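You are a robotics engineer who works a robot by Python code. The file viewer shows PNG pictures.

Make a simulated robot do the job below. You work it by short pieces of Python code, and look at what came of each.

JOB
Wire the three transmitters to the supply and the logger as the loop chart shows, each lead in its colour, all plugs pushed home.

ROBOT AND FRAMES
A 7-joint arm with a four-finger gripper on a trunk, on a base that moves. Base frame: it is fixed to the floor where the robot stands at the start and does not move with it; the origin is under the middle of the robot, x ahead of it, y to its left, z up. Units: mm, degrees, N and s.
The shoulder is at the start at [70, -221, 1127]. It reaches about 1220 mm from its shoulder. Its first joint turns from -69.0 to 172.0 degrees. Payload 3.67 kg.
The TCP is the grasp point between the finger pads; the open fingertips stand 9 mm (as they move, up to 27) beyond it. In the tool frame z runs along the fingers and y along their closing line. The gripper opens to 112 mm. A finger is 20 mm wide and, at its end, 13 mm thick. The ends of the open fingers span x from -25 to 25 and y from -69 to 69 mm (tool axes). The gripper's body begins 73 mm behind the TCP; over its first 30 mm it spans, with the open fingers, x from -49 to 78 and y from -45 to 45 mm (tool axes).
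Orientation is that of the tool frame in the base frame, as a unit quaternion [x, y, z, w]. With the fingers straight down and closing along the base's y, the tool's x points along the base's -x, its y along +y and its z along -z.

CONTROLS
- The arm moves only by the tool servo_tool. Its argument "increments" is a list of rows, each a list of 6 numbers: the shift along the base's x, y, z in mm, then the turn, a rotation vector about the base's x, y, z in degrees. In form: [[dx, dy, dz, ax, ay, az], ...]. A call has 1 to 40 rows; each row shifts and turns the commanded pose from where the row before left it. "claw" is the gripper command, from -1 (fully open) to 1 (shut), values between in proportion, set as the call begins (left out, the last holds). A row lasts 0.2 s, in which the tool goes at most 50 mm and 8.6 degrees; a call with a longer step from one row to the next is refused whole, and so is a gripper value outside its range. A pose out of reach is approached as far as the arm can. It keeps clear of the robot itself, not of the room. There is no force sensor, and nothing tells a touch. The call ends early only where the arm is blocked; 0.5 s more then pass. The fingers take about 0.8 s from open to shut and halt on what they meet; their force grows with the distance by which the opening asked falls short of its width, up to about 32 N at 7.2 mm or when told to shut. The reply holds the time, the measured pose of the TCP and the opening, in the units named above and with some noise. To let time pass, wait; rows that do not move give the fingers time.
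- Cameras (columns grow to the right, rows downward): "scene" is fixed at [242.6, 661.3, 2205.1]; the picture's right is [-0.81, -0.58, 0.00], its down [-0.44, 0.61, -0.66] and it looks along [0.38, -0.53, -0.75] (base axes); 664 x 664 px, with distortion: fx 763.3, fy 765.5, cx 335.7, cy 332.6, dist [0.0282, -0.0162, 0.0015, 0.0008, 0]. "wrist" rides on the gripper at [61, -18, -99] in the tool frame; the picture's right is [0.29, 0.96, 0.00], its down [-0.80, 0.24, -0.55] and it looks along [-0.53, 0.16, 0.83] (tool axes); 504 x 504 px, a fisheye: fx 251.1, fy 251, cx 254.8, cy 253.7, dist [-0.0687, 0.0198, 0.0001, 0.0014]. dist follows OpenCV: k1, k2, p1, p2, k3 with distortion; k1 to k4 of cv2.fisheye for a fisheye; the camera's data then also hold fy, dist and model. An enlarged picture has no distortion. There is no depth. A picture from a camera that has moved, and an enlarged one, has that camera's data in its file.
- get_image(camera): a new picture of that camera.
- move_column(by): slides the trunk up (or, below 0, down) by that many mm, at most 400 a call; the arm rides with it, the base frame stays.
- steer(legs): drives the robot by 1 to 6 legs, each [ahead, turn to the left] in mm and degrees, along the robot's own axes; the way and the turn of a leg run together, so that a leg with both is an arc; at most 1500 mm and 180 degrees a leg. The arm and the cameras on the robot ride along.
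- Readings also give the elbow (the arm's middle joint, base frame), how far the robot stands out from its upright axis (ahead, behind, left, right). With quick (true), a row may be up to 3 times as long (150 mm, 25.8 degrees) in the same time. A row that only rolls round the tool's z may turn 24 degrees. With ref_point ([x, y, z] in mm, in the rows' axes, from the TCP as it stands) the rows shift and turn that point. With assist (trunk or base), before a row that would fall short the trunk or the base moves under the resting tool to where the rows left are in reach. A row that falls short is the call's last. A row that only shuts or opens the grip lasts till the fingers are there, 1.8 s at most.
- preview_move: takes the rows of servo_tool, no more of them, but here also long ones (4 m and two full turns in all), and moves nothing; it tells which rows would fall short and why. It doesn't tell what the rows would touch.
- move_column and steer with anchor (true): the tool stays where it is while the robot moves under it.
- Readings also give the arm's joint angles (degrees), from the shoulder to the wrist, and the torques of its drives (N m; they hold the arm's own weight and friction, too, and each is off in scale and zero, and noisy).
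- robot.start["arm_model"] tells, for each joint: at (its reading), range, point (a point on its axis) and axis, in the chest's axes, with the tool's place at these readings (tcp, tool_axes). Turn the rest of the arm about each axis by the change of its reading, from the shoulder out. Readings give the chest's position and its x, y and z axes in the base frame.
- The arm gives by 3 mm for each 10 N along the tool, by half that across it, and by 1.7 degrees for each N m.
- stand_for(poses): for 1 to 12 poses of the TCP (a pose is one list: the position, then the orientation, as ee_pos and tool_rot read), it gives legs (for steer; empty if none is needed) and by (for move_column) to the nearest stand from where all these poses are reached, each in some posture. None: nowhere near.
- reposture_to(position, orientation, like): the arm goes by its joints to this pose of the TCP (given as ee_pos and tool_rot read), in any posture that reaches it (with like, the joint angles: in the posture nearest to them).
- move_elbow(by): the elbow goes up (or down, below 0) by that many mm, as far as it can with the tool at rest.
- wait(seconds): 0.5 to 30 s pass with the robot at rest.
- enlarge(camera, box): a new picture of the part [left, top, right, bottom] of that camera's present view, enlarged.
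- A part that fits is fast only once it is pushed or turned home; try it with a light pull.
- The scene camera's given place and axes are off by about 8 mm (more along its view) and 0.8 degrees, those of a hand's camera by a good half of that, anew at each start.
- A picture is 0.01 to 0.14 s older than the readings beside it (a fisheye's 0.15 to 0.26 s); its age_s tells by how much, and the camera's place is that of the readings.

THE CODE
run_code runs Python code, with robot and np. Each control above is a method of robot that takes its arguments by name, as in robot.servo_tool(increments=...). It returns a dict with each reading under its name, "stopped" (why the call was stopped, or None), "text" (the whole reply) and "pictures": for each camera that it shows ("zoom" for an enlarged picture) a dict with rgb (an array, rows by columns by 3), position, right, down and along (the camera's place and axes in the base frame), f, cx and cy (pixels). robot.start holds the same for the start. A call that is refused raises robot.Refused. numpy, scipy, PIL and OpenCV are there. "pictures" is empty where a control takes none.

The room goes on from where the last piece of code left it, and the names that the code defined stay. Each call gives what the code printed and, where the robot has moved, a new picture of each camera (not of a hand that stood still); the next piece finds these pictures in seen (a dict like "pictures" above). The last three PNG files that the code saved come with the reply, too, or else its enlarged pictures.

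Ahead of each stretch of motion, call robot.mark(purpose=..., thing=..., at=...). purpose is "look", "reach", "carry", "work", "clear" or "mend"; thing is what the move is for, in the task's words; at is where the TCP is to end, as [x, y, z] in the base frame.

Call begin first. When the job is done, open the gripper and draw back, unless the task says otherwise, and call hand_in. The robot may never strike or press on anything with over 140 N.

Request:
begin()

```text
The code runs in /workdir/runs/start0.
time_s: 0.0
ee_pos: [431.2, -486.7, 998.2]
tool_rot: [0.0, 1.0, 0.0, 0.0]
grip_width: 112.0
joint angles: [169.5, 12.3, -33.7, 134.2, -8.3, -30.5, -28.2]
joint torques: [18.33, -16.62, 0.8, -9.67, -0.03, -0.06, 0.05]
elbow: [193.8, -353.1, 1617.0]
trunk travel left (down, up): [-575.0, 265.0]
robot x, y, heading: [-3.3, 1.6, -0.1]
stands out: [500.0, 280.0, 300.0, 566.0]
chest position: [0.6, -0.1, 1126.1]
chest axes: [[1.0, 0.0, -0.0001], [0.0, 1.0, 0.0004], [0.0001, -0.0004, 1.0]]
at 0 s; pictures: scene, wrist
```

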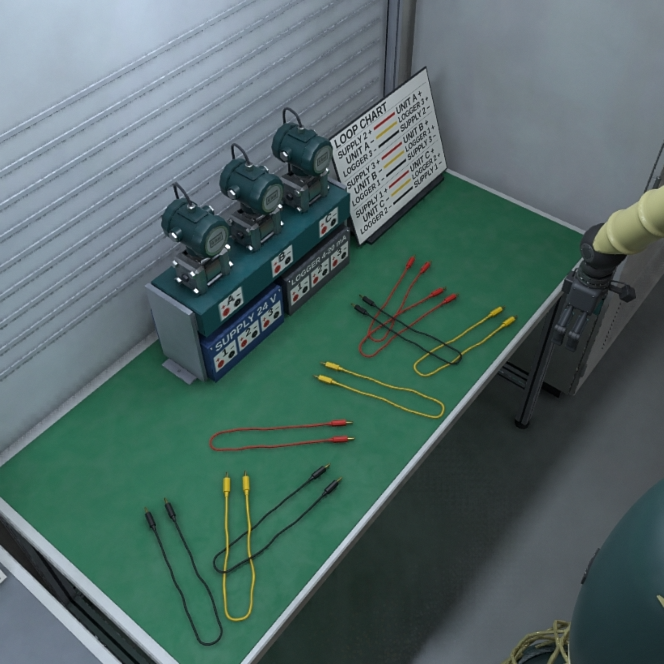

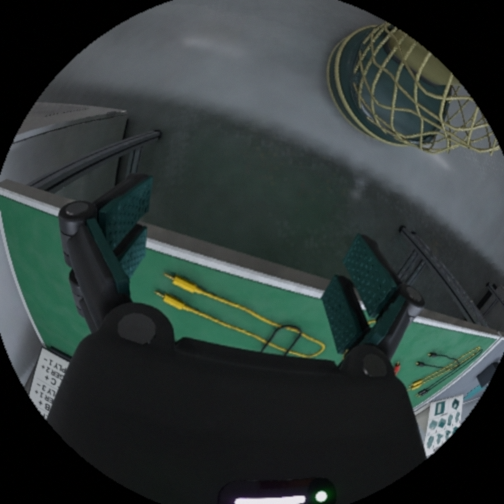

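```python
from PIL import Image
import cv2, json
print({k:v for k,v in robot.start.items() if k not in('pictures','text')})
for k,v in robot.start['pictures'].items(): print(k,{a:b for a,b in v.items() if a!='rgb'})
def zoom(box,name,cam='scene'):
    r=robot.enlarge(camera=cam,box=box); p=r['pictures']['zoom']
    Image.fromarray(p['rgb']).save(name+'.png'); return p
z1=zoom([320,60,480,250],'chart')
print({a:b for a,b in z1.items() if a!='rgb'},z1['rgb'].shape)
z2=zoom([190,200,370,390],'sockets')
z3=zoom([300,240,530,440],'leadsR')
```

```text
{'stopped': None, 'time_s': 0.0, 'ee_pos': [431.2, -486.7, 998.2], 'tool_rot': [0.0, 1.0, 0.0, 0.0], 'grip_width': 112.0, 'joint angles': [169.5, 12.3, -33.7, 134.2, -8.3, -30.5, -28.2], 'joint torques': [18.33, -16.62, 0.8, -9.67, -0.03, -0.06, 0.05], 'elbow': [193.8, -353.1, 1617.0], 'trunk travel left (down, up)': [-575.0, 265.0], 'robot x, y, heading': [-3.3, 1.6, -0.1], 'stands out': [500.0, 280.0, 300.0, 566.0], 'chest position': [0.6, -0.1, 1126.1], 'chest axes': [[1.0, 0.0, -0.0001], [0.0, 1.0, 0.0004], [0.0001, -0.0004, 1.0]], 'arm_model': {'at': [169.52, 12.35, -33.7, 134.19, -8.34, -30.5, -28.23], 'range': [[-66.0, 170.0], [-23.0, 147.0], [-147.0, 147.0], [2.0, 144.0], [-164.0, 164.0], [-115.0, 115.0], [-172.0, 172.0]], 'point': [[69.9, -135.7, 0.2], [69.9, -221.0, 0.2], [97.6, -254.3, 150.1], [191.4, -351.8, 490.0], [285.0, -408.0, 376.0], [431.0, -486.4, 94.7], [431.0, -486.4, 39.7]], 'axis': [[0.0, -1.0, 0.0004], [0.9833, -0.0001, -0.1819], [0.1776, -0.2134, 0.9607], [0.5779, 0.8127, 0.0737], [0.4473, -0.24, -0.8616], [-0.4729, -0.8811, -0.0001], [0.0, 0.0001, -1.0]], 'slides': [False, False, False, False, False, False, False], 'tcp': [431.0, -486.3, -126.8], 'tool_axes': [[-1.0, -0.0001, 0.0], [-0.0001, 1.0, 0.0001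], [0.0, 0.0001, -1.0]]}}
scene {'position': array([ 242.6,  661.3, 2205.1]), 'right': array([-0.8147, -0.5799,  0.    ]), 'down': array([-0.4378,  0.6149, -0.6559]), 'along': array([ 0.3804, -0.5343, -0.7548]), 'f': 763.3, 'cx': 335.7, 'cy': 332.6, 'fy': 765.5, 'dist': array([ 0.0282, -0.0162,  0.0015,  0.0008,  0.    ]), 'model': 'radial', 'age_s': 0.039}
wrist {'position': array([ 369.4, -506.3, 1098.8]), 'right': array([-2.868e-01,  9.580e-01,  3.000e-04]), 'down': array([0.7969, 0.2384, 0.555 ]), 'along': array([ 0.5317,  0.1595, -0.8318]), 'f': 251.1, 'cx': 254.8, 'cy': 253.7, 'fy': 251.0, 'dist': array([-0.0687,  0.0198,  0.0001,  0.0014]), 'model': 'fisheye', 'age_s': 0.248}
{'position': array([ 242.6,  661.3, 2205.1]), 'right': array([-0.8147, -0.5799,  0.    ]), 'down': array([-0.4378,  0.6149, -0.6559]), 'along': array([ 0.3804, -0.5343, -0.7548]), 'f': 2681.8, 'cx': 106.4, 'cy': 953.2, 'age_s': 0.039} (664, 664, 3)
at 0 s; pictures: chart.png, sockets.png, leadsR.png
```

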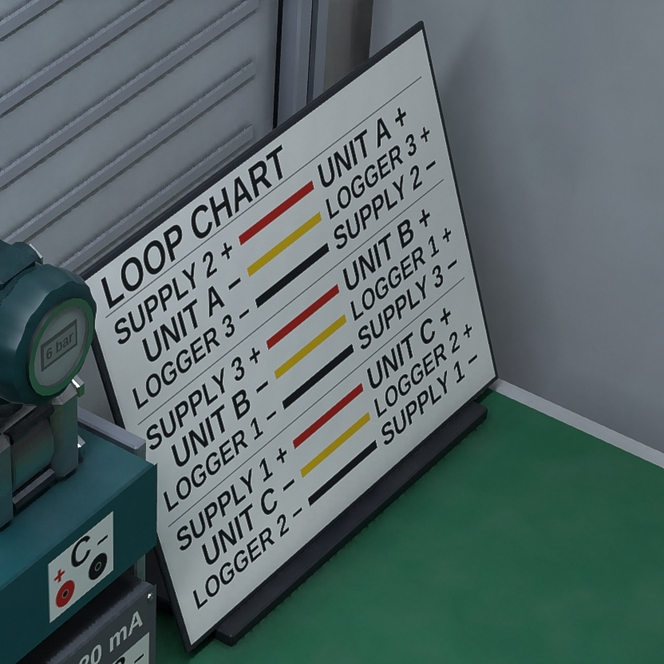

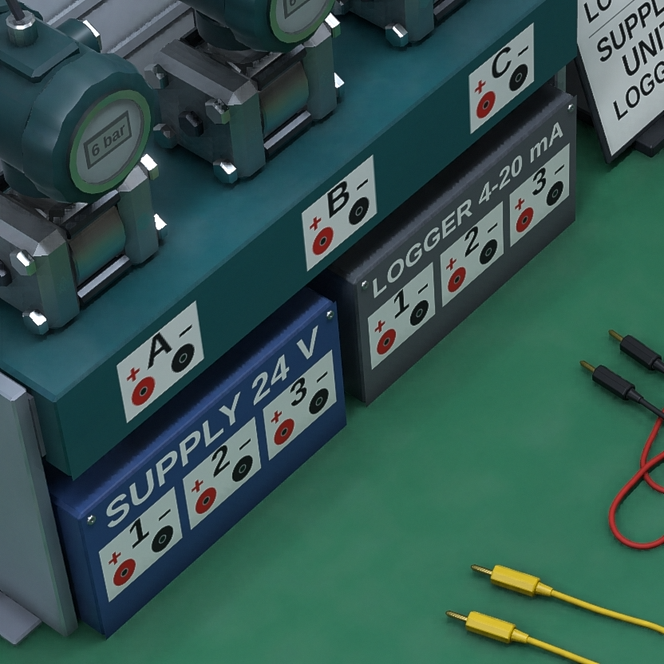

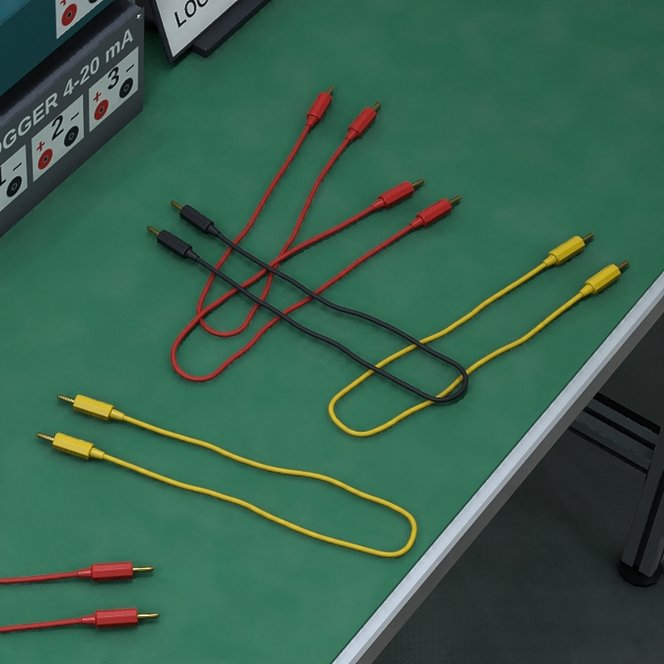

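```python
z4=zoom([130,405,380,655],'leadsL')
z5=zoom([330,90,450,240],'chart2')
z6=zoom([140,90,360,400],'rig')
```

```text
at 0 s; pictures: leadsL.png, chart2.png, rig.png
```

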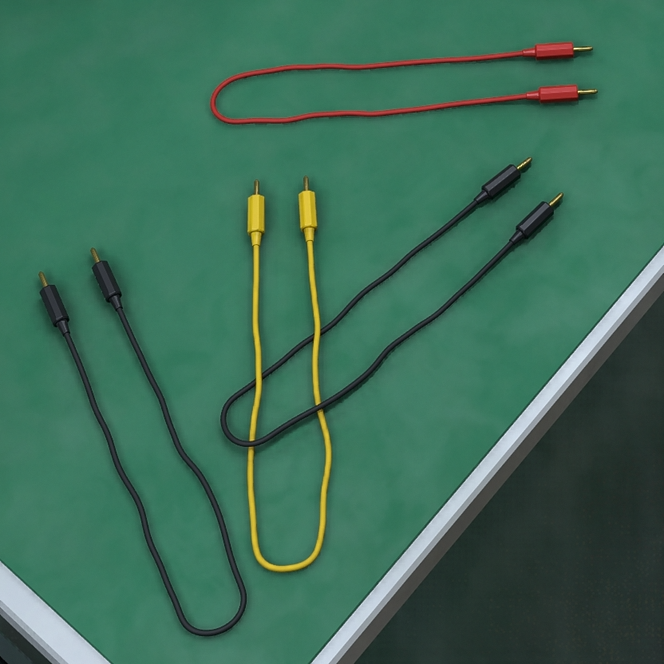

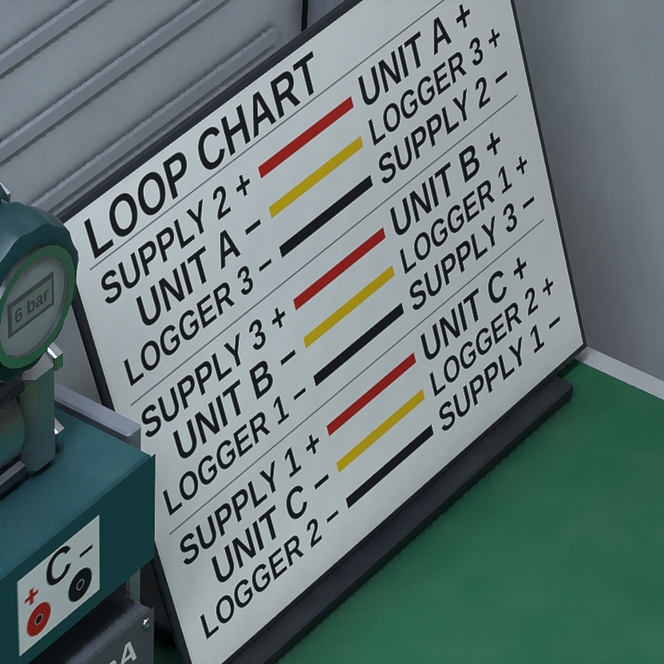

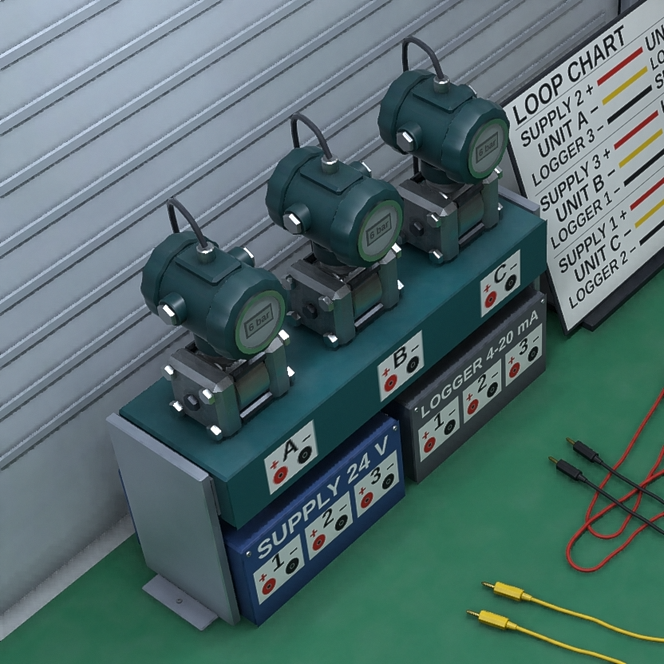

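```python
from scipy.spatial.transform import Rotation as Rot
np.set_printoptions(precision=1,suppress=True,linewidth=160)
def Rcam(p): return np.array([p['right'],p['down'],p['along']],float)
def ray(p,uv):
    uv=np.array(uv,float).reshape(-1,1,2)
    K=np.array([[p['f'],0,p['cx']],[0,p.get('fy',p['f']),p['cy']],[0,0,1]],float)
    m=p.get('model')
    if m=='fisheye':
        xd=(uv[:,0,0]-K[0,2])/K[0,0]; yd=(uv[:,0,1]-K[1,2])/K[1,1]; td=np.hypot(xd,yd); th=td.copy(); k=p['dist']
        for _ in range(30): th=td/(1+k[0]*th**2+k[1]*th**4+k[2]*th**6+k[3]*th**8)
        d=np.c_[xd/np.maximum(td,1e-9)*np.sin(th),yd/np.maximum(td,1e-9)*np.sin(th),np.cos(th)]
    else:
        n=cv2.undistortPoints(uv,K,np.array(p['dist'],float) if m=='radial' else None)[:,0]
        d=np.c_[n,np.ones(len(n))]
    d=d@Rcam(p); d/=np.linalg.norm(d,axis=1)[:,None]
    return d[0] if len(d)==1 else d
def proj(p,X):
    X=np.array(X,float).reshape(-1,3); c=(X-p['position'])@Rcam(p).T; m=p.get('model')
    if m=='fisheye':
        r=np.hypot(c[:,0],c[:,1]); th=np.arctan2(r,c[:,2]); k=p['dist']; td=th*(1+k[0]*th**2+k[1]*th**4+k[2]*th**6+k[3]*th**8)
        x=c[:,0]/r*td; y=c[:,1]/r*td
    else:
        x=c[:,0]/c[:,2]; y=c[:,1]/c[:,2]
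        if m=='radial':
            k1,k2,p1,p2,k3=p['dist']; r2=x*x+y*y; g=1+k1*r2+k2*r2**2+k3*r2**3
            x,y=x*g+2*p1*x*y+p2*(r2+2*x*x),y*g+p1*(r2+2*y*y)+2*p2*x*y
    o=np.c_[p['f']*x+p['cx'],p.get('fy',p['f'])*y+p['cy']]
    return o[0] if len(o)==1 else o
def hit(p,uv,z,ax=2):
    d=np.atleast_2d(ray(p,uv)); o=p['position']+d*((z-p['position'][ax])/d[:,ax])[:,None]
    return o[0] if len(o)==1 else o
def tri(obs):
    A=np.zeros((3,3));b=np.zeros(3);L=[]
    for p,uv in obs:
        d=ray(p,uv);M=np.eye(3)-np.outer(d,d);A+=M;b+=M@p['position'];L.append((M,p['position']))
    X=np.linalg.solve(A,b); return X,[round(float(np.linalg.norm(M@(X-o))),1) for M,o in L]
S0=robot.start['pictures']['scene'];W0=robot.start['pictures']['wrist']
zw=zoom([140,250,250,340],'w1','wrist')
print({a:b for a,b in zw.items() if a!='rgb'})
zw2=zoom([250,290,350,380],'w2','wrist')
zw3=zoom([380,320,504,480],'w3','wrist')
```

```text
{'position': array([ 369.4, -506.3, 1098.8]), 'right': array([-0.3,  1. ,  0. ]), 'down': array([0.8, 0.2, 0.6]), 'along': array([ 0.5,  0.2, -0.8]), 'f': 989.6, 'cx': 522.8, 'cy': 62.9, 'age_s': 0.248}
at 0 s; pictures: w1.png, w2.png, w3.png
```

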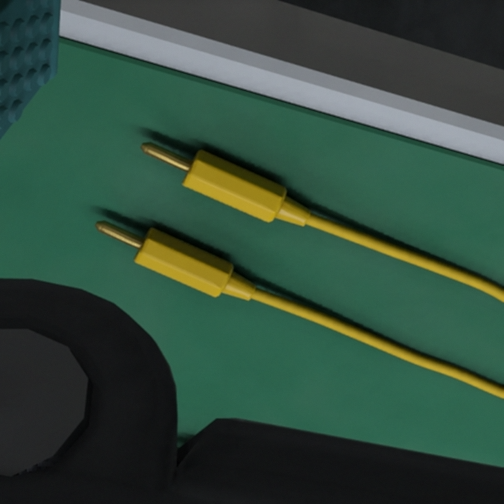

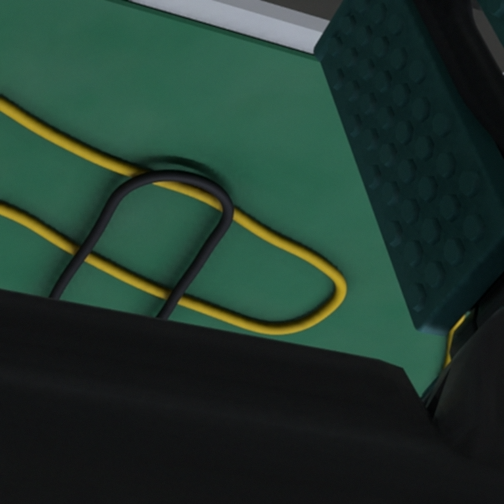

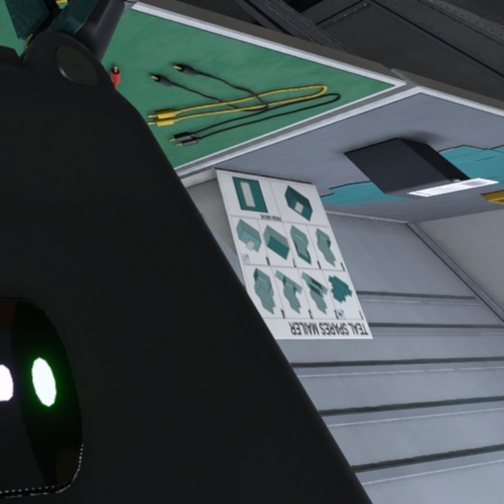

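```python
print(tri([(zw,(143,148)),(z3,(629,262))]))
print(tri([(zw,(97,226)),(z3,(593,235))]))
print(tri([(zw,(235,186)),(z3,(604,279))]))
print(tri([(zw,(184,262)),(z3,(568,250))]))
print(tri([(zw2,(343,287)),(z3,(336,424))]))
print(tri([(zw3,(150,118)),(z4,(306,177))]))
print(tri([(zw3,(170,63)),(z4,(563,194))]))
```

```text
(array([ 590.2, -568.2,  866.9]), [9.4, 9.4])
(array([ 629.8, -580.9,  863.7]), [9.0, 9.0])
(array([ 597.5, -539.1,  867.5]), [9.8, 9.8])
(array([ 637.5, -551.8,  865.4]), [9.7, 9.7])
(array([ 693.8, -289.4,  859.6]), [14.3, 14.3])
(array([848.1, 120.2, 869.7]), [3.2, 3.2])
(array([683. ,  16.7, 862. ]), [4.8, 4.8])
at 0 s; pictures: none, as the robot has not moved
```

```python
zt=858
for n,uv in dict(tableFR=(585,231),tableBR=(448,170),tableFL=(245,660),tableBL=(0,490),e1=(400,470),e2=(500,345)).items(): print(n,hit(S0,uv,zt))
for n,uv in dict(supBL=(106,637),supBR=(345,428),logBL=(366,403),logBR=(577,222)).items(): print(n,hit(z2,uv,zt))
plugs_px={ # name:(pic, tip, body front, body rear)
'R1a':(z3,(334,87),(327,92),(313,122)),'R1b':(z3,(379,102),(372,109),(352,135)),
'R2a':(z3,(424,181),(411,187),(382,202)),'R2b':(z3,(461,197),(450,204),(420,220)),
'K1a':(z3,(171,203),(183,211),(210,228)),'K1b':(z3,(148,228),(161,236),(189,253)),
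'Y1a':(z3,(593,235),(582,241),(553,259)),'Y1b':(z3,(629,262),(618,270),(590,288)),
'Y2a':(z3,(58,396),(76,402),(111,413)),'Y2b':(z3,(37,434),(55,440),(91,451)),
'R3a':(z4,(593,48),(573,49),(536,52)),'R3b':(z4,(598,91),(578,93),(540,95)),
'K2a':(z4,(531,158),(516,171),(487,193)),'K2b':(z4,(563,194),(548,208),(521,234)),
'Y3a':(z4,(257,181),(257,197),(256,231)),'Y3b':(z4,(306,177),(307,193),(309,226)),
'K3a':(z4,(42,272),(47,287),(60,320)),'K3b':(z4,(94,248),(99,264),(113,296))}
for n,(p,a,b,c) in plugs_px.items():
    A,B,C=hit(p,[a,b,c],zt+7); d=A-C
    print(n,'tip',A,'mid',(B+C)/2,'pin %.1f body %.1f'%(np.linalg.norm(A-B),np.linalg.norm(B-C)),'ang %.0f'%np.degrees(np.arctan2(d[1],d[0])))
```

```text
tableFR [ 592.1 -961.2  858. ]
tableBR [1016.5 -979.8  858. ]
tableFL [621.6 394.8 858. ]
tableBL [1224.1  426.3  858. ]
e1 [603.2 -69.  858. ]
e2 [ 591.6 -481.   858. ]
supBL [1053.8  -19.7  858. ]
supBR [1039.8 -246.8  858. ]
logBL [1042.2 -273.1  858. ]
logBR [1026.2 -501.8  858. ]
R1a tip [ 903.8 -618.3  865. ] mid [ 900.5 -589.6  865. ] pin 9.2 body 40.5 ang -80
R1b tip [ 861.7 -624.8  865. ] mid [ 860.9 -594.7  865. ] pin 11.2 body 37.9 ang -88
R2a tip [ 781.  -563.6  865. ] mid [ 791.9 -536.4  865. ] pin 13.6 body 31.3 ang -111
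R2b tip [ 746.2 -565.3  865. ] mid [ 755.3 -537.5  865. ] pin 13.0 body 32.6 ang -109
K1a tip [ 941.1 -418.   865. ] mid [ 913.1 -414.6  865. ] pin 13.5 body 29.4 ang -7
K1b tip [ 940.5 -383.2  865. ] mid [ 911.8 -380.8  865. ] pin 14.0 body 29.7 ang -5
Y1a tip [ 635.5 -590.5  865. ] mid [ 644.9 -563.2  865. ] pin 12.1 body 33.4 ang -108
Y1b tip [ 597.6 -580.4  865. ] mid [ 605.7 -551.8  865. ] pin 13.6 body 32.4 ang -106
Y2a tip [ 895.7 -195.4  865. ] mid [ 866.6 -202.1  865. ] pin 15.3 body 29.2 ang 13
Y2b tip [ 886.7 -155.9  865. ] mid [ 857.8 -162.9  865. ] pin 15.0 body 29.5 ang 14
R3a tip [ 743.3 -106.   865. ] mid [766.8 -86.4 865. ] pin 15.9 body 29.5 ang -140
R3b tip [717.2 -75.  865. ] mid [740.4 -55.1 865. ] pin 15.7 body 29.7 ang -140
K2a tip [724.6   4.3 865. ] mid [730.5  34.1 865. ] pin 16.0 body 28.8 ang -102
K2b tip [686.8  15.7 865. ] mid [690.9  46.6 865. ] pin 16.4 body 29.6 ang -97
Y3a tip [881.4 140.5 865. ] mid [863.2 162.  865. ] pin 13.8 body 28.7 ang -50
Y3b tip [853.4 116.4 865. ] mid [834.4 136.8 865. ] pin 13.9 body 28.1 ang -47
K3a tip [959.4 289.3 865. ] mid [934.8 302.6 865. ] pin 13.3 body 29.4 ang -28
K3b tip [942.1 253.  865. ] mid [916.9 266.9 865. ] pin 14.2 body 29.2 ang -28
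at 0 s; pictures: none, as the robot has not moved
```

```python
g1=zoom([530,235,650,365],'g1')
g2=zoom([40,160,220,350],'g2','wrist')
g3=zoom([290,215,450,385],'g3','wrist')
```

```text
at 0 s; pictures: g1.png, g2.png, g3.png
```

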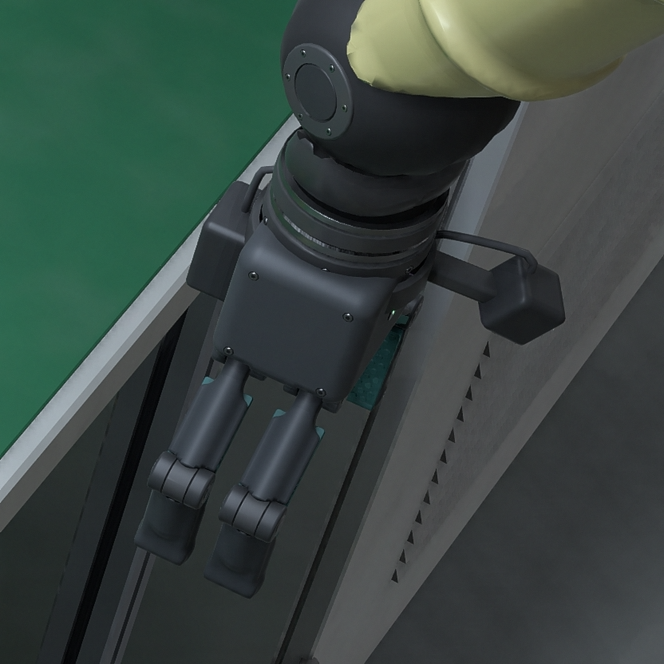

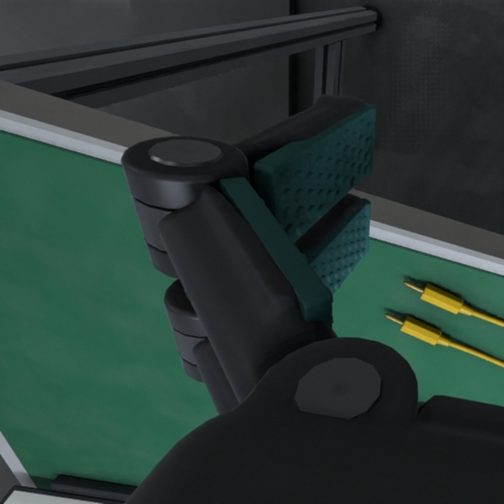

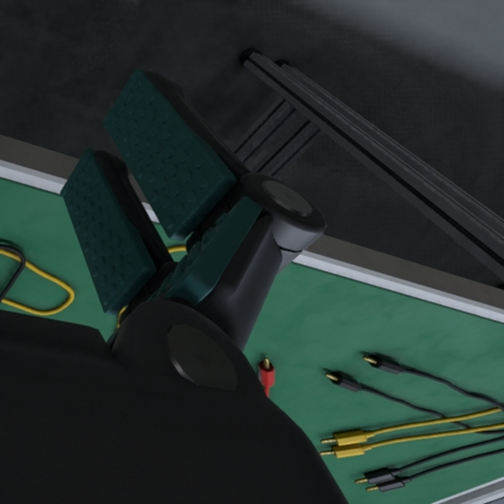

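```python
s1=zoom([195,275,300,385],'s1')
s2=zoom([262,205,372,315],'s2')
s3=zoom([305,345,365,405],'s3')
```

```text
at 0 s; pictures: s1.png, s2.png, s3.png
```

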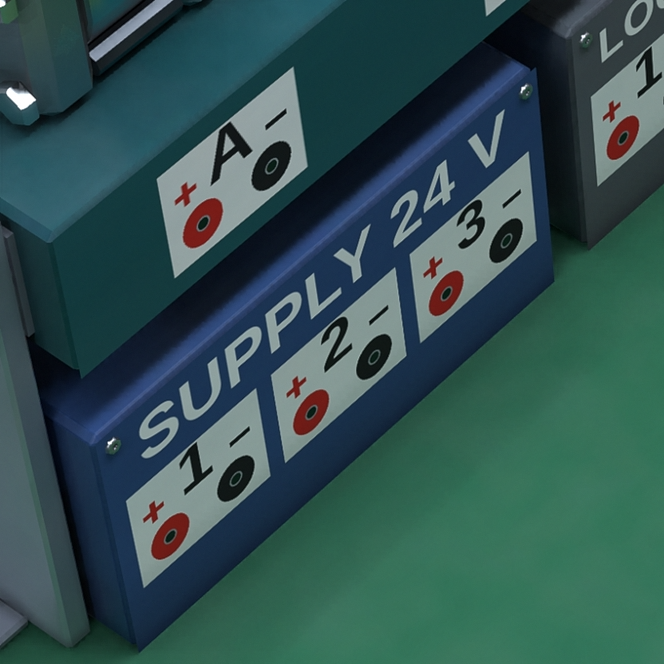

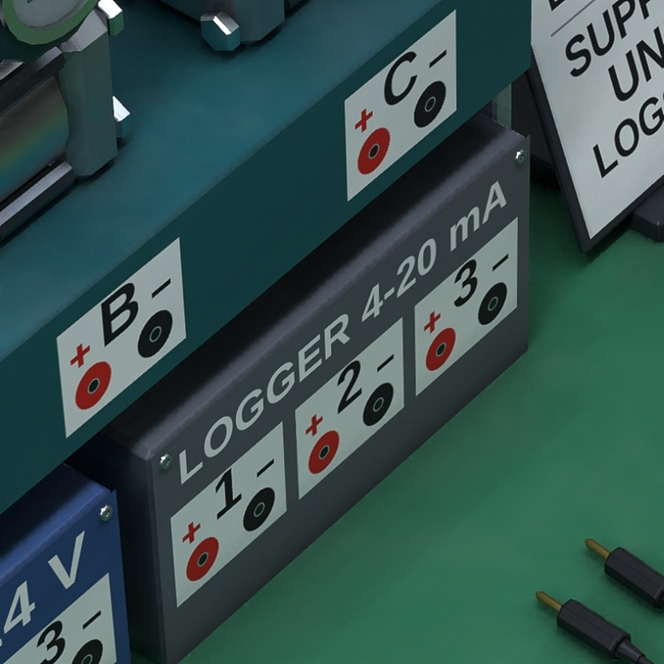

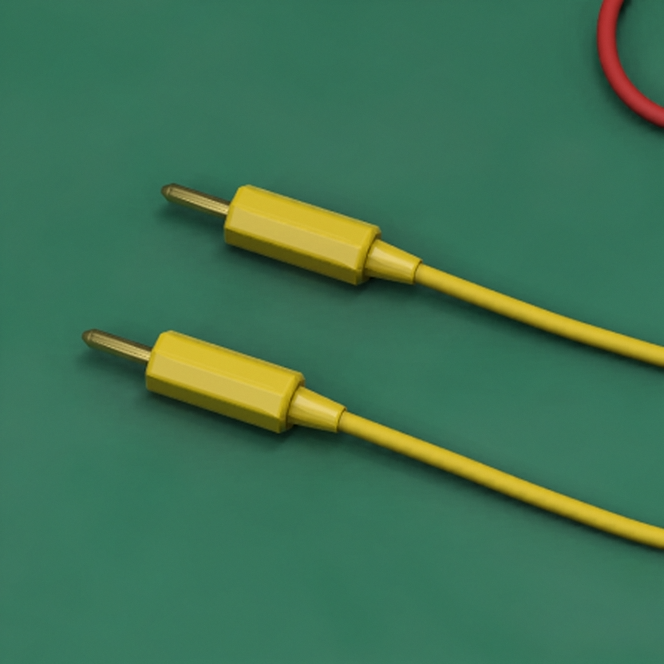

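```python
def Rq(q): return Rot.from_quat(q).as_matrix()
T0=np.array(robot.start['ee_pos']);R0=Rq(robot.start['tool_rot'])
def draw(p,pts,name,scale=1,r=3,labels=None,col=(255,0,255)):
    im=np.ascontiguousarray(p['rgb'].copy())
    if scale!=1: im=cv2.resize(im,None,fx=scale,fy=scale,interpolation=cv2.INTER_CUBIC)
    uv=np.atleast_2d(proj(p,pts))
    for i,u in enumerate(uv):
        c=tuple(int(round((x+.5)*scale-.5)) for x in u); cv2.circle(im,c,r,col,1,cv2.LINE_AA)
        if labels is not None: cv2.putText(im,str(labels[i]),(c[0]+4,c[1]-4),cv2.FONT_HERSHEY_SIMPLEX,0.4,(255,255,0),1,cv2.LINE_AA)
    Image.fromarray(im).save(name+'.png')
pts=[(0,0,0),(25,69,9),(5,69,9),(-5,69,9),(-25,69,9),(25,56,9),(-25,56,9),(25,-56,9),(-25,-56,9),(61,-18,-99),(-49,45,-73),(78,45,-73),(78,-45,-73),(-49,-45,-73),(0,0,-166),(0,0,-221)]
draw(g1,[T0+R0@np.array(p) for p in pts],'g1o',labels=range(len(pts)))
draw(W0,[T0+R0@np.array(p) for p in pts[:9]],'w0o',scale=2,labels=range(9))
```

```text
at 0 s; pictures: g1o.png, w0o.png
```

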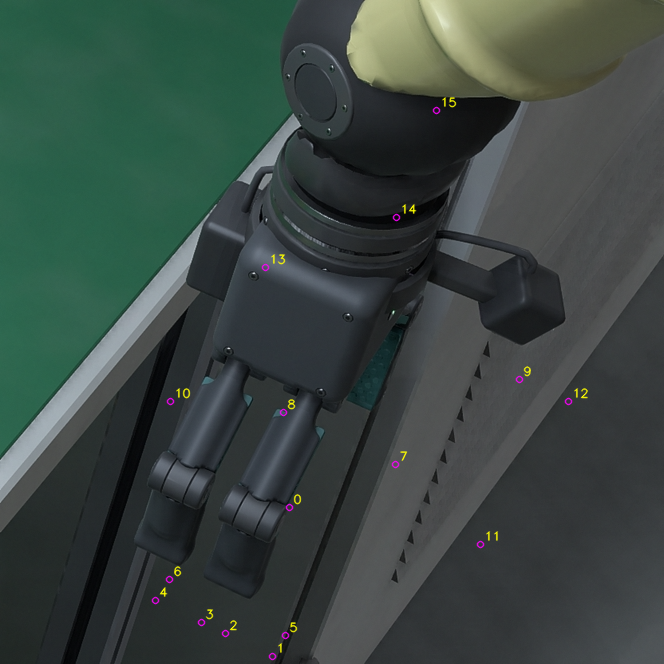

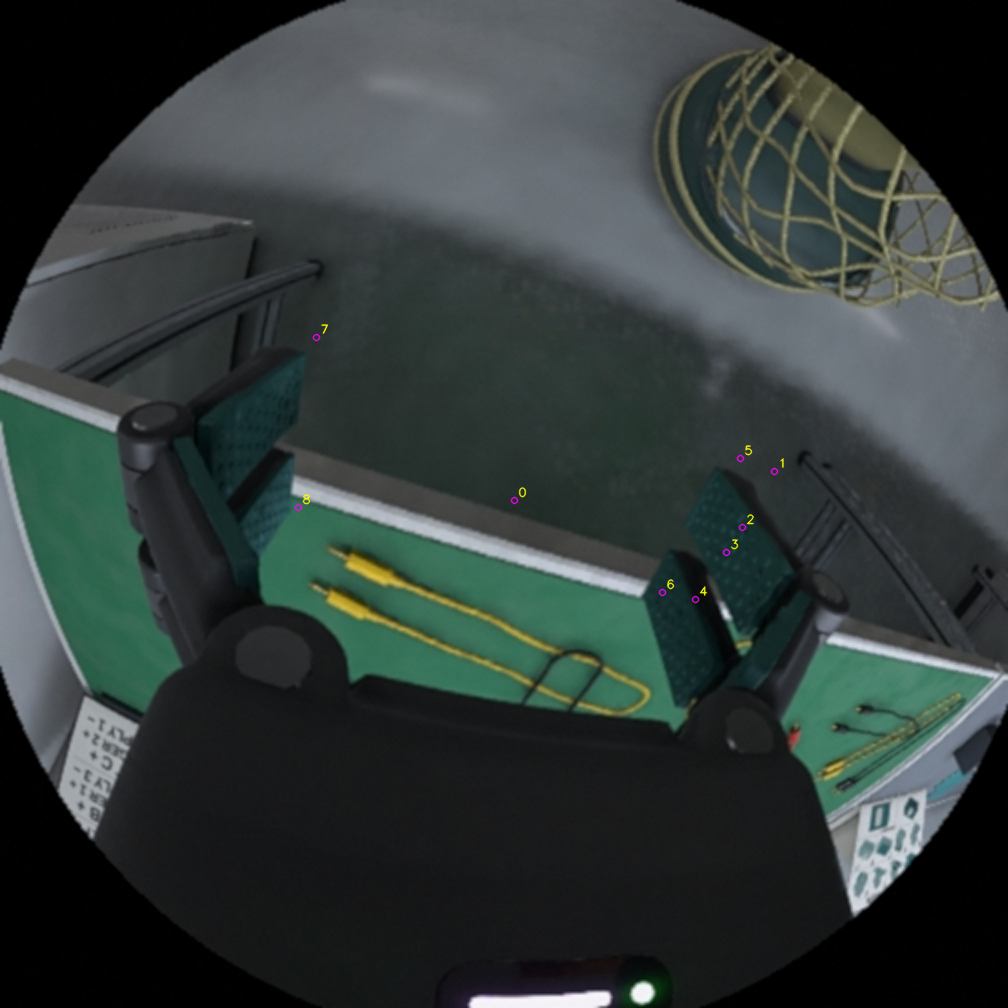

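```python
np.set_printoptions(precision=2,suppress=True,linewidth=160)
for i in range(4):
    r=robot.get_image(camera='wrist'); p=r['pictures']['wrist']
    print(r.get('ee_pos'),r.get('tool_rot'),r.get('grip_width'),p['position'],np.round(p['along']*1000,1),r.get('time_s'))
print(r.keys()); print(r['text'])
sock_px={'S1+':(s1,(170,536)),'S1-':(s1,(235,478)),'S2+':(s1,(311,413)),'S2-':(s1,(374,357)),'S3+':(s1,(446,293)),'S3-':(s1,(506,241)),
'A+':(s1,(203,223)),'A-':(s1,(271,166)),'L1+':(s2,(203,559)),'L1-':(s2,(259,510)),'L2+':(s2,(324,452)),'L2-':(s2,(378,404)),'L3+':(s2,(440,349)),'L3-':(s2,(493,304)),
'B+':(s2,(93,385)),'B-':(s2,(155,334)),'C+':(s2,(373,151)),'C-':(s2,(430,103))}
def hitplane(p,uv,P,n):
    d=ray(p,uv); return p['position']+d*((P-p['position'])@n)/(d@n)
a=hit(s1,(139,650),zt);b=hit(s2,(527,350),zt);print(a,b)
n=np.cross(b-a,[0,0,1]);n/=np.linalg.norm(n)
for k,(p,uv) in sock_px.items(): print(k,hitplane(p,uv,a,n))
for k,p,uv in [('supTL',s1,(93,445)),('supTR',s1,(537,70)),('shelfBL',s1,(80,376)),('shelfTL',s1,(52,240))]: print(k,hitplane(p,uv,a,n))
def plen(p,uvs):
    X=hit(p,uvs,zt+2); return np.linalg.norm(np.diff(X,axis=0),axis=1).sum(), X[len(X)//2]
print('R3',plen(z4,[(522,53),(400,64),(280,68),(230,80),(213,102),(228,120),(290,120),(330,113),(400,111),(526,96)]))
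print('K3',plen(z4,[(66,334),(100,420),(140,510),(160,575),(185,625),(210,633),(238,615),(240,580),(205,485),(178,450),(120,310)]))
print('Y2',plen(z3,[(126,417),(200,443),(260,466),(325,479),(395,508),(414,530),(400,553),(340,541),(240,502),(170,482),(105,456)]))
```

```text
None None None [ 369.4 -506.3 1098.8] [ 531.7  159.5 -831.8] None
None None None [ 369.4 -506.3 1098.8] [ 531.7  159.5 -831.8] None
None None None [ 369.4 -506.3 1098.8] [ 531.7  159.5 -831.8] None
None None None [ 369.4 -506.3 1098.8] [ 531.7  159.5 -831.8] None
dict_keys(['stopped', 'text', 'taken', 'pictures'])
taken
[1052.96  -19.07  858.  ] [1028.61 -502.4   858.  ]
S1+ [1051.78  -42.4   901.74]
S1- [1050.07  -76.41  902.19]
S2+ [1048.03 -116.88  901.28]
S2- [1046.29 -151.36  901.6 ]
S3+ [1044.26 -191.63  901.98]
S3- [1042.54 -225.87  901.6 ]
A+ [1049.86  -80.49 1036.21]
A- [1048.15 -114.48 1036.37]
L1+ [1039.07 -294.75  901.93]
L1- [1037.35 -328.8   901.81]
L2+ [1035.32 -369.19  902.3 ]
L2- [1033.59 -403.44  902.61]
L3+ [1031.57 -443.57  902.9 ]
L3- [1029.81 -478.6   902.02]
B+ [1041.75 -241.54 1037.12]
B- [1040.02 -275.89 1036.81]
C+ [1033.63 -402.76 1037.51]
C- [1031.87 -437.56 1037.78]
supTL [1053.08  -16.6   977.41]
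supTR [1041.33 -249.87  975.39]
shelfBL [1053.07  -16.85 1013.81]
shelfTL [1053.09  -16.37 1082.85]
R3 (np.float64(508.77584262213884), array([937.52, 110.44, 860.  ]))
K3 (np.float64(516.085870412499), array([688.39, 411.45, 860.  ]))
Y2 (np.float64(503.2106824965079), array([ 607.25, -249.01,  860.  ]))
at 0 s; pictures: none, as the robot has not moved
```

```python
f1=zoom([95,165,185,275],'f1','wrist')
f2=zoom([305,225,415,365],'f2','wrist')
def Rz(a): return Rot.from_euler('z',a,degrees=True).as_matrix()
def Ry(a): return Rot.from_euler('y',a,degrees=True).as_matrix()
def Rx(a): return Rot.from_euler('x',a,degrees=True).as_matrix()
RD=Rq([0,1,0,0])
def ori(yaw,tilt=10,roll=0): return Rz(yaw)@Rx(roll)@Ry(-tilt)@RD
def quat(R): return [float(x) for x in Rot.from_matrix(R).as_quat()]
print(ori(0)[:,2])
P=[([1010,-42,920],0),([990,-480,920],0),([1005,-80,1055],0),([990,-440,1055],0),([915,312,885],-28),([612,-530,885],-106),([695,68,885],-97),([783,-72,885],-140),([860,-572,885],-88),([838,-168,885],14),([850,180,885],-50)]
r=robot.stand_for(poses=[p+quat(ori(y)) for p,y in P]);print(r['text'])
```

```text
[ 0.17  0.   -0.98]
legs: [[0.0, 26.6], [167.7, 0.0], [0.0, -26.6]]
by: 0.0
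at 0 s; pictures: scene, wrist, f1.png, f2.png
```

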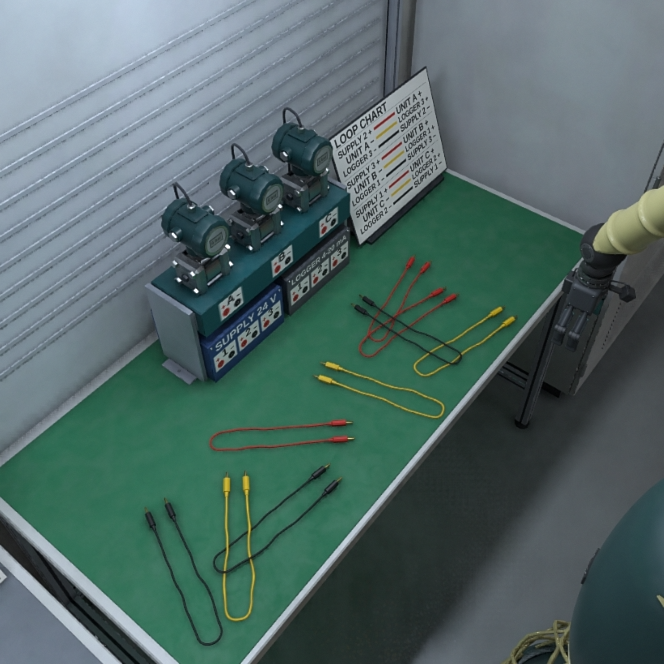

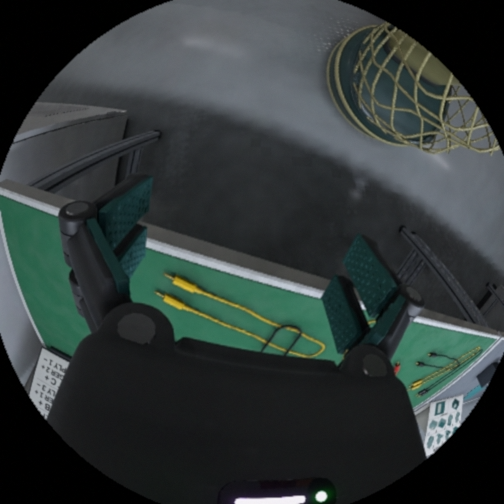

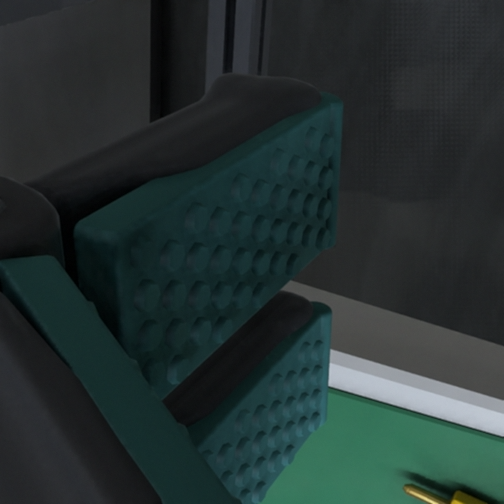

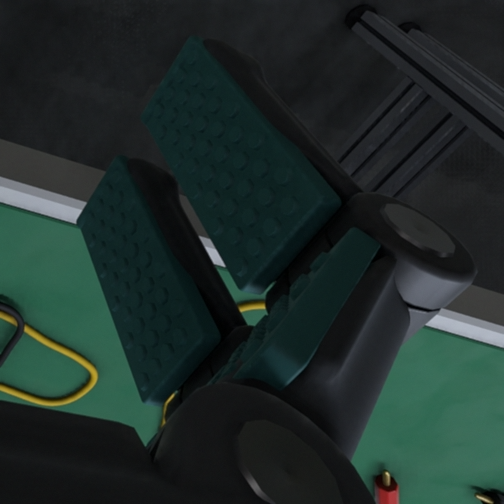

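```python
from scipy.optimize import least_squares
Rc_nom=Rcam(W0)@R0   # rows: cam axes in tool frame
print(np.round(Rc_nom,4).tolist())
pc_nom=np.array([61,-18,-99.])
def incam(p,pc,Rc):
    q=dict(p);q['position']=np.array(pc,float);q['right'],q['down'],q['along']=Rc;return q
L=[(341,100),(335,247),(331,306),(326,423),(112,240),(158,400)]
Rr=[(192,39),(142,120),(116,159),(78,222),(328,200),(246,291),(207,338),(143,402)]
print(hit(incam(f1,pc_nom,Rc_nom),L,-56,1));print(hit(incam(f2,pc_nom,Rc_nom),Rr,56,1))
def res(v):
    pc=pc_nom+v[:3];Rc=Rc_nom@Rot.from_rotvec(np.radians(v[3:6])).as_matrix().T
    xo,xi,zt_,zb,yb=v[6:]
    def pts(s): return [(xo,s*56,zt_),(xi,s*56,zt_),(-xi,s*56,zt_),(-xo,s*56,zt_),(xo,s*yb,zb),(xi,s*yb,zb),(-xi,s*yb,zb),(-xo,s*yb,zb)]
    a=proj(incam(f1,pc,Rc),pts(-1)[:6])-L;b=proj(incam(f2,pc,Rc),pts(1))-Rr
    return np.r_[a.ravel()/2,b.ravel()/2,v[:3]/3,v[3:6]/0.35,(zt_-8.5)/0.7]
s=least_squares(res,[0,0,0,0,0,0,24,5,9,-28,56]);print(s.x,s.fun)
he0=s.x[:6].copy()
```

```text
[[0.2868, 0.958, -0.0003], [-0.7969, 0.2384, -0.555], [-0.5317, 0.1595, 0.8318]]
[[ 19.82 -56.     9.57]
 [  0.4  -56.     9.84]
 [ -8.22 -56.     9.39]
 [-28.1  -56.     9.53]
 [ 21.63 -56.   -35.81]
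 [  3.91 -56.   -31.56]]
[[ 16.44  56.    16.  ]
 [ -3.36  56.    15.9 ]
 [-14.58  56.    16.45]
 [-33.62  56.    16.09]
 [ 18.07  56.   -30.74]
 [ -1.04  56.   -30.44]
 [-12.06  56.   -30.73]
 [-31.94  56.   -29.52]]
[  7.     1.58  -4.47   0.4   -0.22  -0.36  24.46   5.65   8.74 -33.48  58.08] [ 1.56  0.95  0.88 -3.5   0.95  3.19  0.62 -2.16  5.55 -3.32 -9.58  6.74  1.98  1.13  2.01 -0.21  1.69  1.18  0.83  0.83 -2.31 -0.76 -0.89 -1.56 -1.67 -2.17
  1.13 -1.2   2.33  0.53 -1.49  1.15 -0.64 -1.04  0.35]
at 0 s; pictures: none, as the robot has not moved
```

```python
AM=robot.start['arm_model'];q0=np.array(AM['at']);AP=np.array(AM['point']);AA=np.array(AM['axis']);AA/=np.linalg.norm(AA,axis=1)[:,None]
lim=np.array(AM['range'])
def fk(q):
    R=np.eye(3);t=np.zeros(3);pts=[]
    for i in range(7):
        pts.append(R@AP[i]+t)
        Ri=Rot.from_rotvec(AA[i]*np.radians(q[i]-q0[i])).as_matrix()
        t=R@(AP[i]-Ri@AP[i])+t;R=R@Ri
    return R@np.array(AM['tcp'])+t,R@np.array(AM['tool_axes']).T,pts
def ik(p,R,qi,chest):
    def f(q):
        a,b,_=fk(q);return np.r_[a+chest-p,Rot.from_matrix(b@R.T).as_rotvec()*300,(q-qi)*0.01]
    s=least_squares(f,np.clip(qi,lim[:,0]+2.1,lim[:,1]-2.1),bounds=(lim[:,0]+2,lim[:,1]-2));return s.x,np.linalg.norm(s.fun[:6])
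for ch in ([190,0,1126],[150,75,1126]):
    print(ch)
    for p,y in P:
        q,e=ik(np.array(p,float),ori(y),np.array([140,10,-30,90,0,-30,-28.]),np.array(ch,float));print(p,y,np.round(q),round(e,1),np.round(fk(q)[2][3]+ch))
```

```text
[190, 0, 1126]
[1010, -42, 920] 0 [138. -19.   1.  94.  20. -33.  -1.] 0.0 [ 617.  -49. 1464.]
[990, -480, 920] 0 [137.  14. -15.  94.   8. -33. -27.] 0.0 [ 627. -355. 1471.]
[1005, -80, 1055] 0 [148. -16.  -1.  94.  18. -44.  -3.] 0.0 [ 558.  -75. 1528.]
[990, -440, 1055] 0 [147.   8. -17.  93.   9. -43. -24.] 0.0 [ 572. -302. 1536.]
[915, 312, 885] -28 [124. -21.  42.  77. -44. -53.  97.] 0.0 [ 671.  -11. 1370.]
[612, -530, 885] -106 [143.   2. -41. 135.  48. -17.  24.] 0.0 [ 593. -263. 1525.]
[695, 68, 885] -97 [151. -21.  31. 122. -12. -30. 144.] 0.0 [ 517.  -17. 1531.]
[783, -72, 885] -140 [147. -21.   7. 118.  16. -36. 143.] 0.0 [ 556.  -30. 1510.]
[860, -572, 885] -88 [130.   0. -37. 104.  35. -33.  33.] 0.0 [ 674. -245. 1441.]
[838, -168, 885] 14 [145.  -3.   3. 123.  10. -13. -19.] 0.0 [ 584. -190. 1533.]
[850, 180, 885] -50 [138. -21.  32.  98. -27. -39. 109.] 0.0 [ 600.  -16. 1464.]
[150, 75, 1126]
[1010, -42, 920] 0 [134. -14.  -3.  90.  18. -35.  -5.] 0.0 [ 608.  -25. 1453.]
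[990, -480, 920] 0 [132.  18. -16.  82.   7. -39. -30.] 0.0 [ 605. -320. 1431.]
[1005, -80, 1055] 0 [144. -11.  -5.  89.  16. -46.  -7.] 0.0 [ 552.  -47. 1516.]
[990, -440, 1055] 0 [141.  13. -18.  82.   8. -49. -27.] 0.0 [ 561. -272. 1500.]
[915, 312, 885] -28 [128. -21.  32.  80. -31. -46.  84.] 0.0 [ 615.   58. 1398.]
[612, -530, 885] -106 [139.   5. -45. 124.  44. -23.  27.] 0.0 [ 579. -220. 1497.]
[695, 68, 885] -97 [151. -21.  20. 123.  -2. -28. 127.] 0.0 [ 483.   52. 1530.]
[783, -72, 885] -140 [143. -21.  -3. 115.  22. -38. 130.] 0.0 [ 542.   39. 1492.]
[860, -572, 885] -88 [127.   6. -40.  92.  31. -38.  34.] 0.0 [ 650. -227. 1410.]
[838, -168, 885] 14 [143.   3.  -2. 118.   7. -16. -24.] 0.0 [ 560. -171. 1520.]
[850, 180, 885] -50 [140. -21.  23. 100. -17. -35.  94.] 0.0 [ 556.   54. 1471.]
at 0 s; pictures: none, as the robot has not moved
```

```python
Hh=Rz(15);ch=np.array([158,21,1126.])
for p,y in P:
    q,e=ik(Hh.T@(np.array(p,float)-ch),Hh.T@ori(y),np.array([140,10,-30,90,0,-30,-28.]),np.zeros(3));print(p,y,np.round(q),round(e,1))
LOG=[]
def rec(r,tag=''):
    global cur
    d={k:v for k,v in r.items() if k!='text'};d['tag']=tag;LOG.append(d);cur=d
    print(tag,'t',r['time_s'],'pos',r['ee_pos'],'q',r['tool_rot'],'grip',r['grip_width'],'stop',r['stopped'],'\n   j',r['joint angles'],'tq',r['joint torques'])
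    return d
robot.mark(purpose='reach',thing='black lead',at=[700,-335,998])
r=robot.steer(legs=[[160,15]]);rec(r,'steer');print(r['text'])
for k,p in r['pictures'].items(): print(k,{a:b for a,b in p.items() if a in('position','right','down','along','age_s')})
```

```text
[1010, -42, 920] 0 [137.  -6. -11. 100.  19. -30.  -4.] 0.0
[990, -480, 920] 0 [143.  27. -30.  94.   6. -33. -29.] 0.0
[1005, -80, 1055] 0 [148.  -5. -15.  99.  17. -41.  -5.] 0.0
[990, -440, 1055] 0 [152.  19. -32.  94.   7. -43. -26.] 0.0
[915, 312, 885] -28 [133. -21.  15.  86. -10. -40.  76.] 0.0
[612, -530, 885] -106 [146.  15. -58. 133.  47. -16.  20.] 0.0
[695, 68, 885] -97 [152. -21.  10. 128.  12. -26. 119.] 0.0
[783, -72, 885] -140 [142. -21. -16. 123.  37. -38. 120.] 0.0
[860, -572, 885] -88 [133.  15. -50. 103.  35. -33.  29.] 0.0
[838, -168, 885] 14 [148.   9. -12. 126.   8. -11. -22.] 0.0
[850, 180, 885] -50 [142. -21.   9. 105.   0. -32.  85.] 0.0
steer t 1.9 pos [701.0, -337.1, 1000.3] q [-0.132, 0.991, 0.001, -0.001] grip 112.0 stop None 
   j [169.5, 12.4, -33.7, 134.1, -8.3, -30.6, -28.2] tq [18.2, -16.13, 0.85, -9.35, -0.03, -0.01, 0.02]
time_s: 1.9
ee_pos: [701.0, -337.1, 1000.3]
tool_rot: [-0.132, 0.991, 0.001, -0.001]
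grip_width: 112.0
joint angles: [169.5, 12.4, -33.7, 134.1, -8.3, -30.6, -28.2]
joint torques: [18.2, -16.13, 0.85, -9.35, -0.03, -0.01, 0.02]
elbow: [436.7, -269.7, 1615.5]
trunk travel left (down, up): [-575.0, 265.0]
robot x, y, heading: [158.9, 20.9, 15.3]
stands out: [500.0, 280.0, 300.0, 566.0]
chest position: [157.8, 20.7, 1126.6]
chest axes: [[0.9656, 0.2602, 0.0004], [-0.2602, 0.9656, 0.0005], [-0.0003, -0.0006, 1.0]]
at 2 s; pictures: scene, wrist
```

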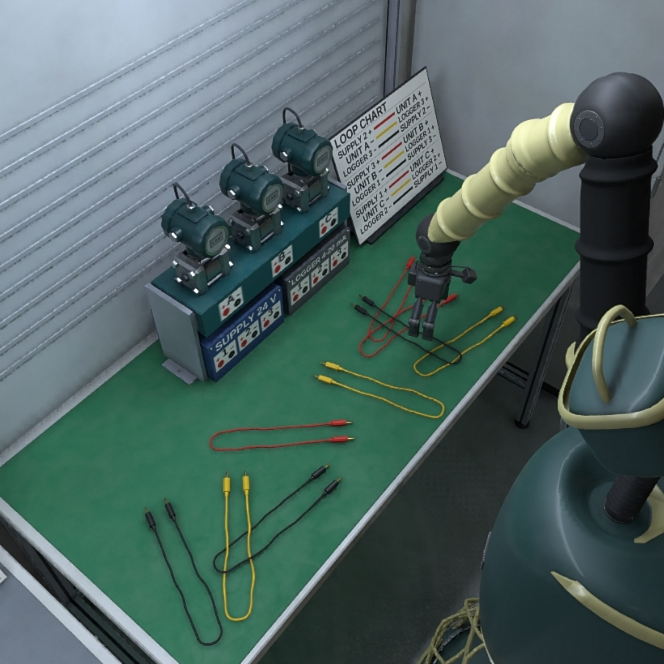

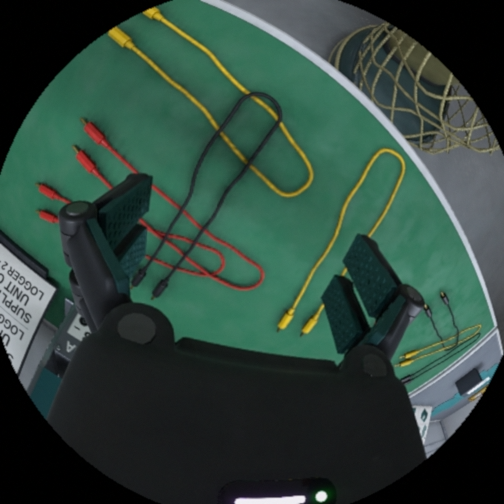

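```python
np.set_printoptions(precision=3,suppress=True,linewidth=160)
W1=seen['wrist'];S1=seen['scene']
def toolpose(p):
    R=Rcam(p).T@Rc_nom;R=Rot.from_matrix(R).as_matrix();return p['position']-R@pc_nom,R
for p in (W0,W1):
    t,R=toolpose(p);print(t,Rot.from_matrix(R).as_quat())
r=robot.get_image(camera='wrist');print(toolpose(r['pictures']['wrist'])[0])
def chestfk(d):
    a,b,_=fk(np.array(d['joint angles']));C=np.array(d['chest axes']).T
    return C@a+d['chest position'],Rot.from_matrix(C@b).as_quat()
print(chestfk(cur))
a1=zoom([115,250,195,320],'a1','wrist')
a2=zoom([255,280,335,350],'a2','wrist')
a3=zoom([20,105,135,235],'a3','wrist')
```

```text
[ 430.4 -488.3  999.8] [0. 1. 0. 0.]
[ 699.57  -338.046 1000.3  ] [-0.132  0.991 -0.    -0.001]
[ 699.57  -338.046 1000.3  ]
(array([ 700.989, -336.824,  999.804]), array([-0.131,  0.991,  0.001, -0.   ]))
at 2 s; pictures: a1.png, a2.png, a3.png
```

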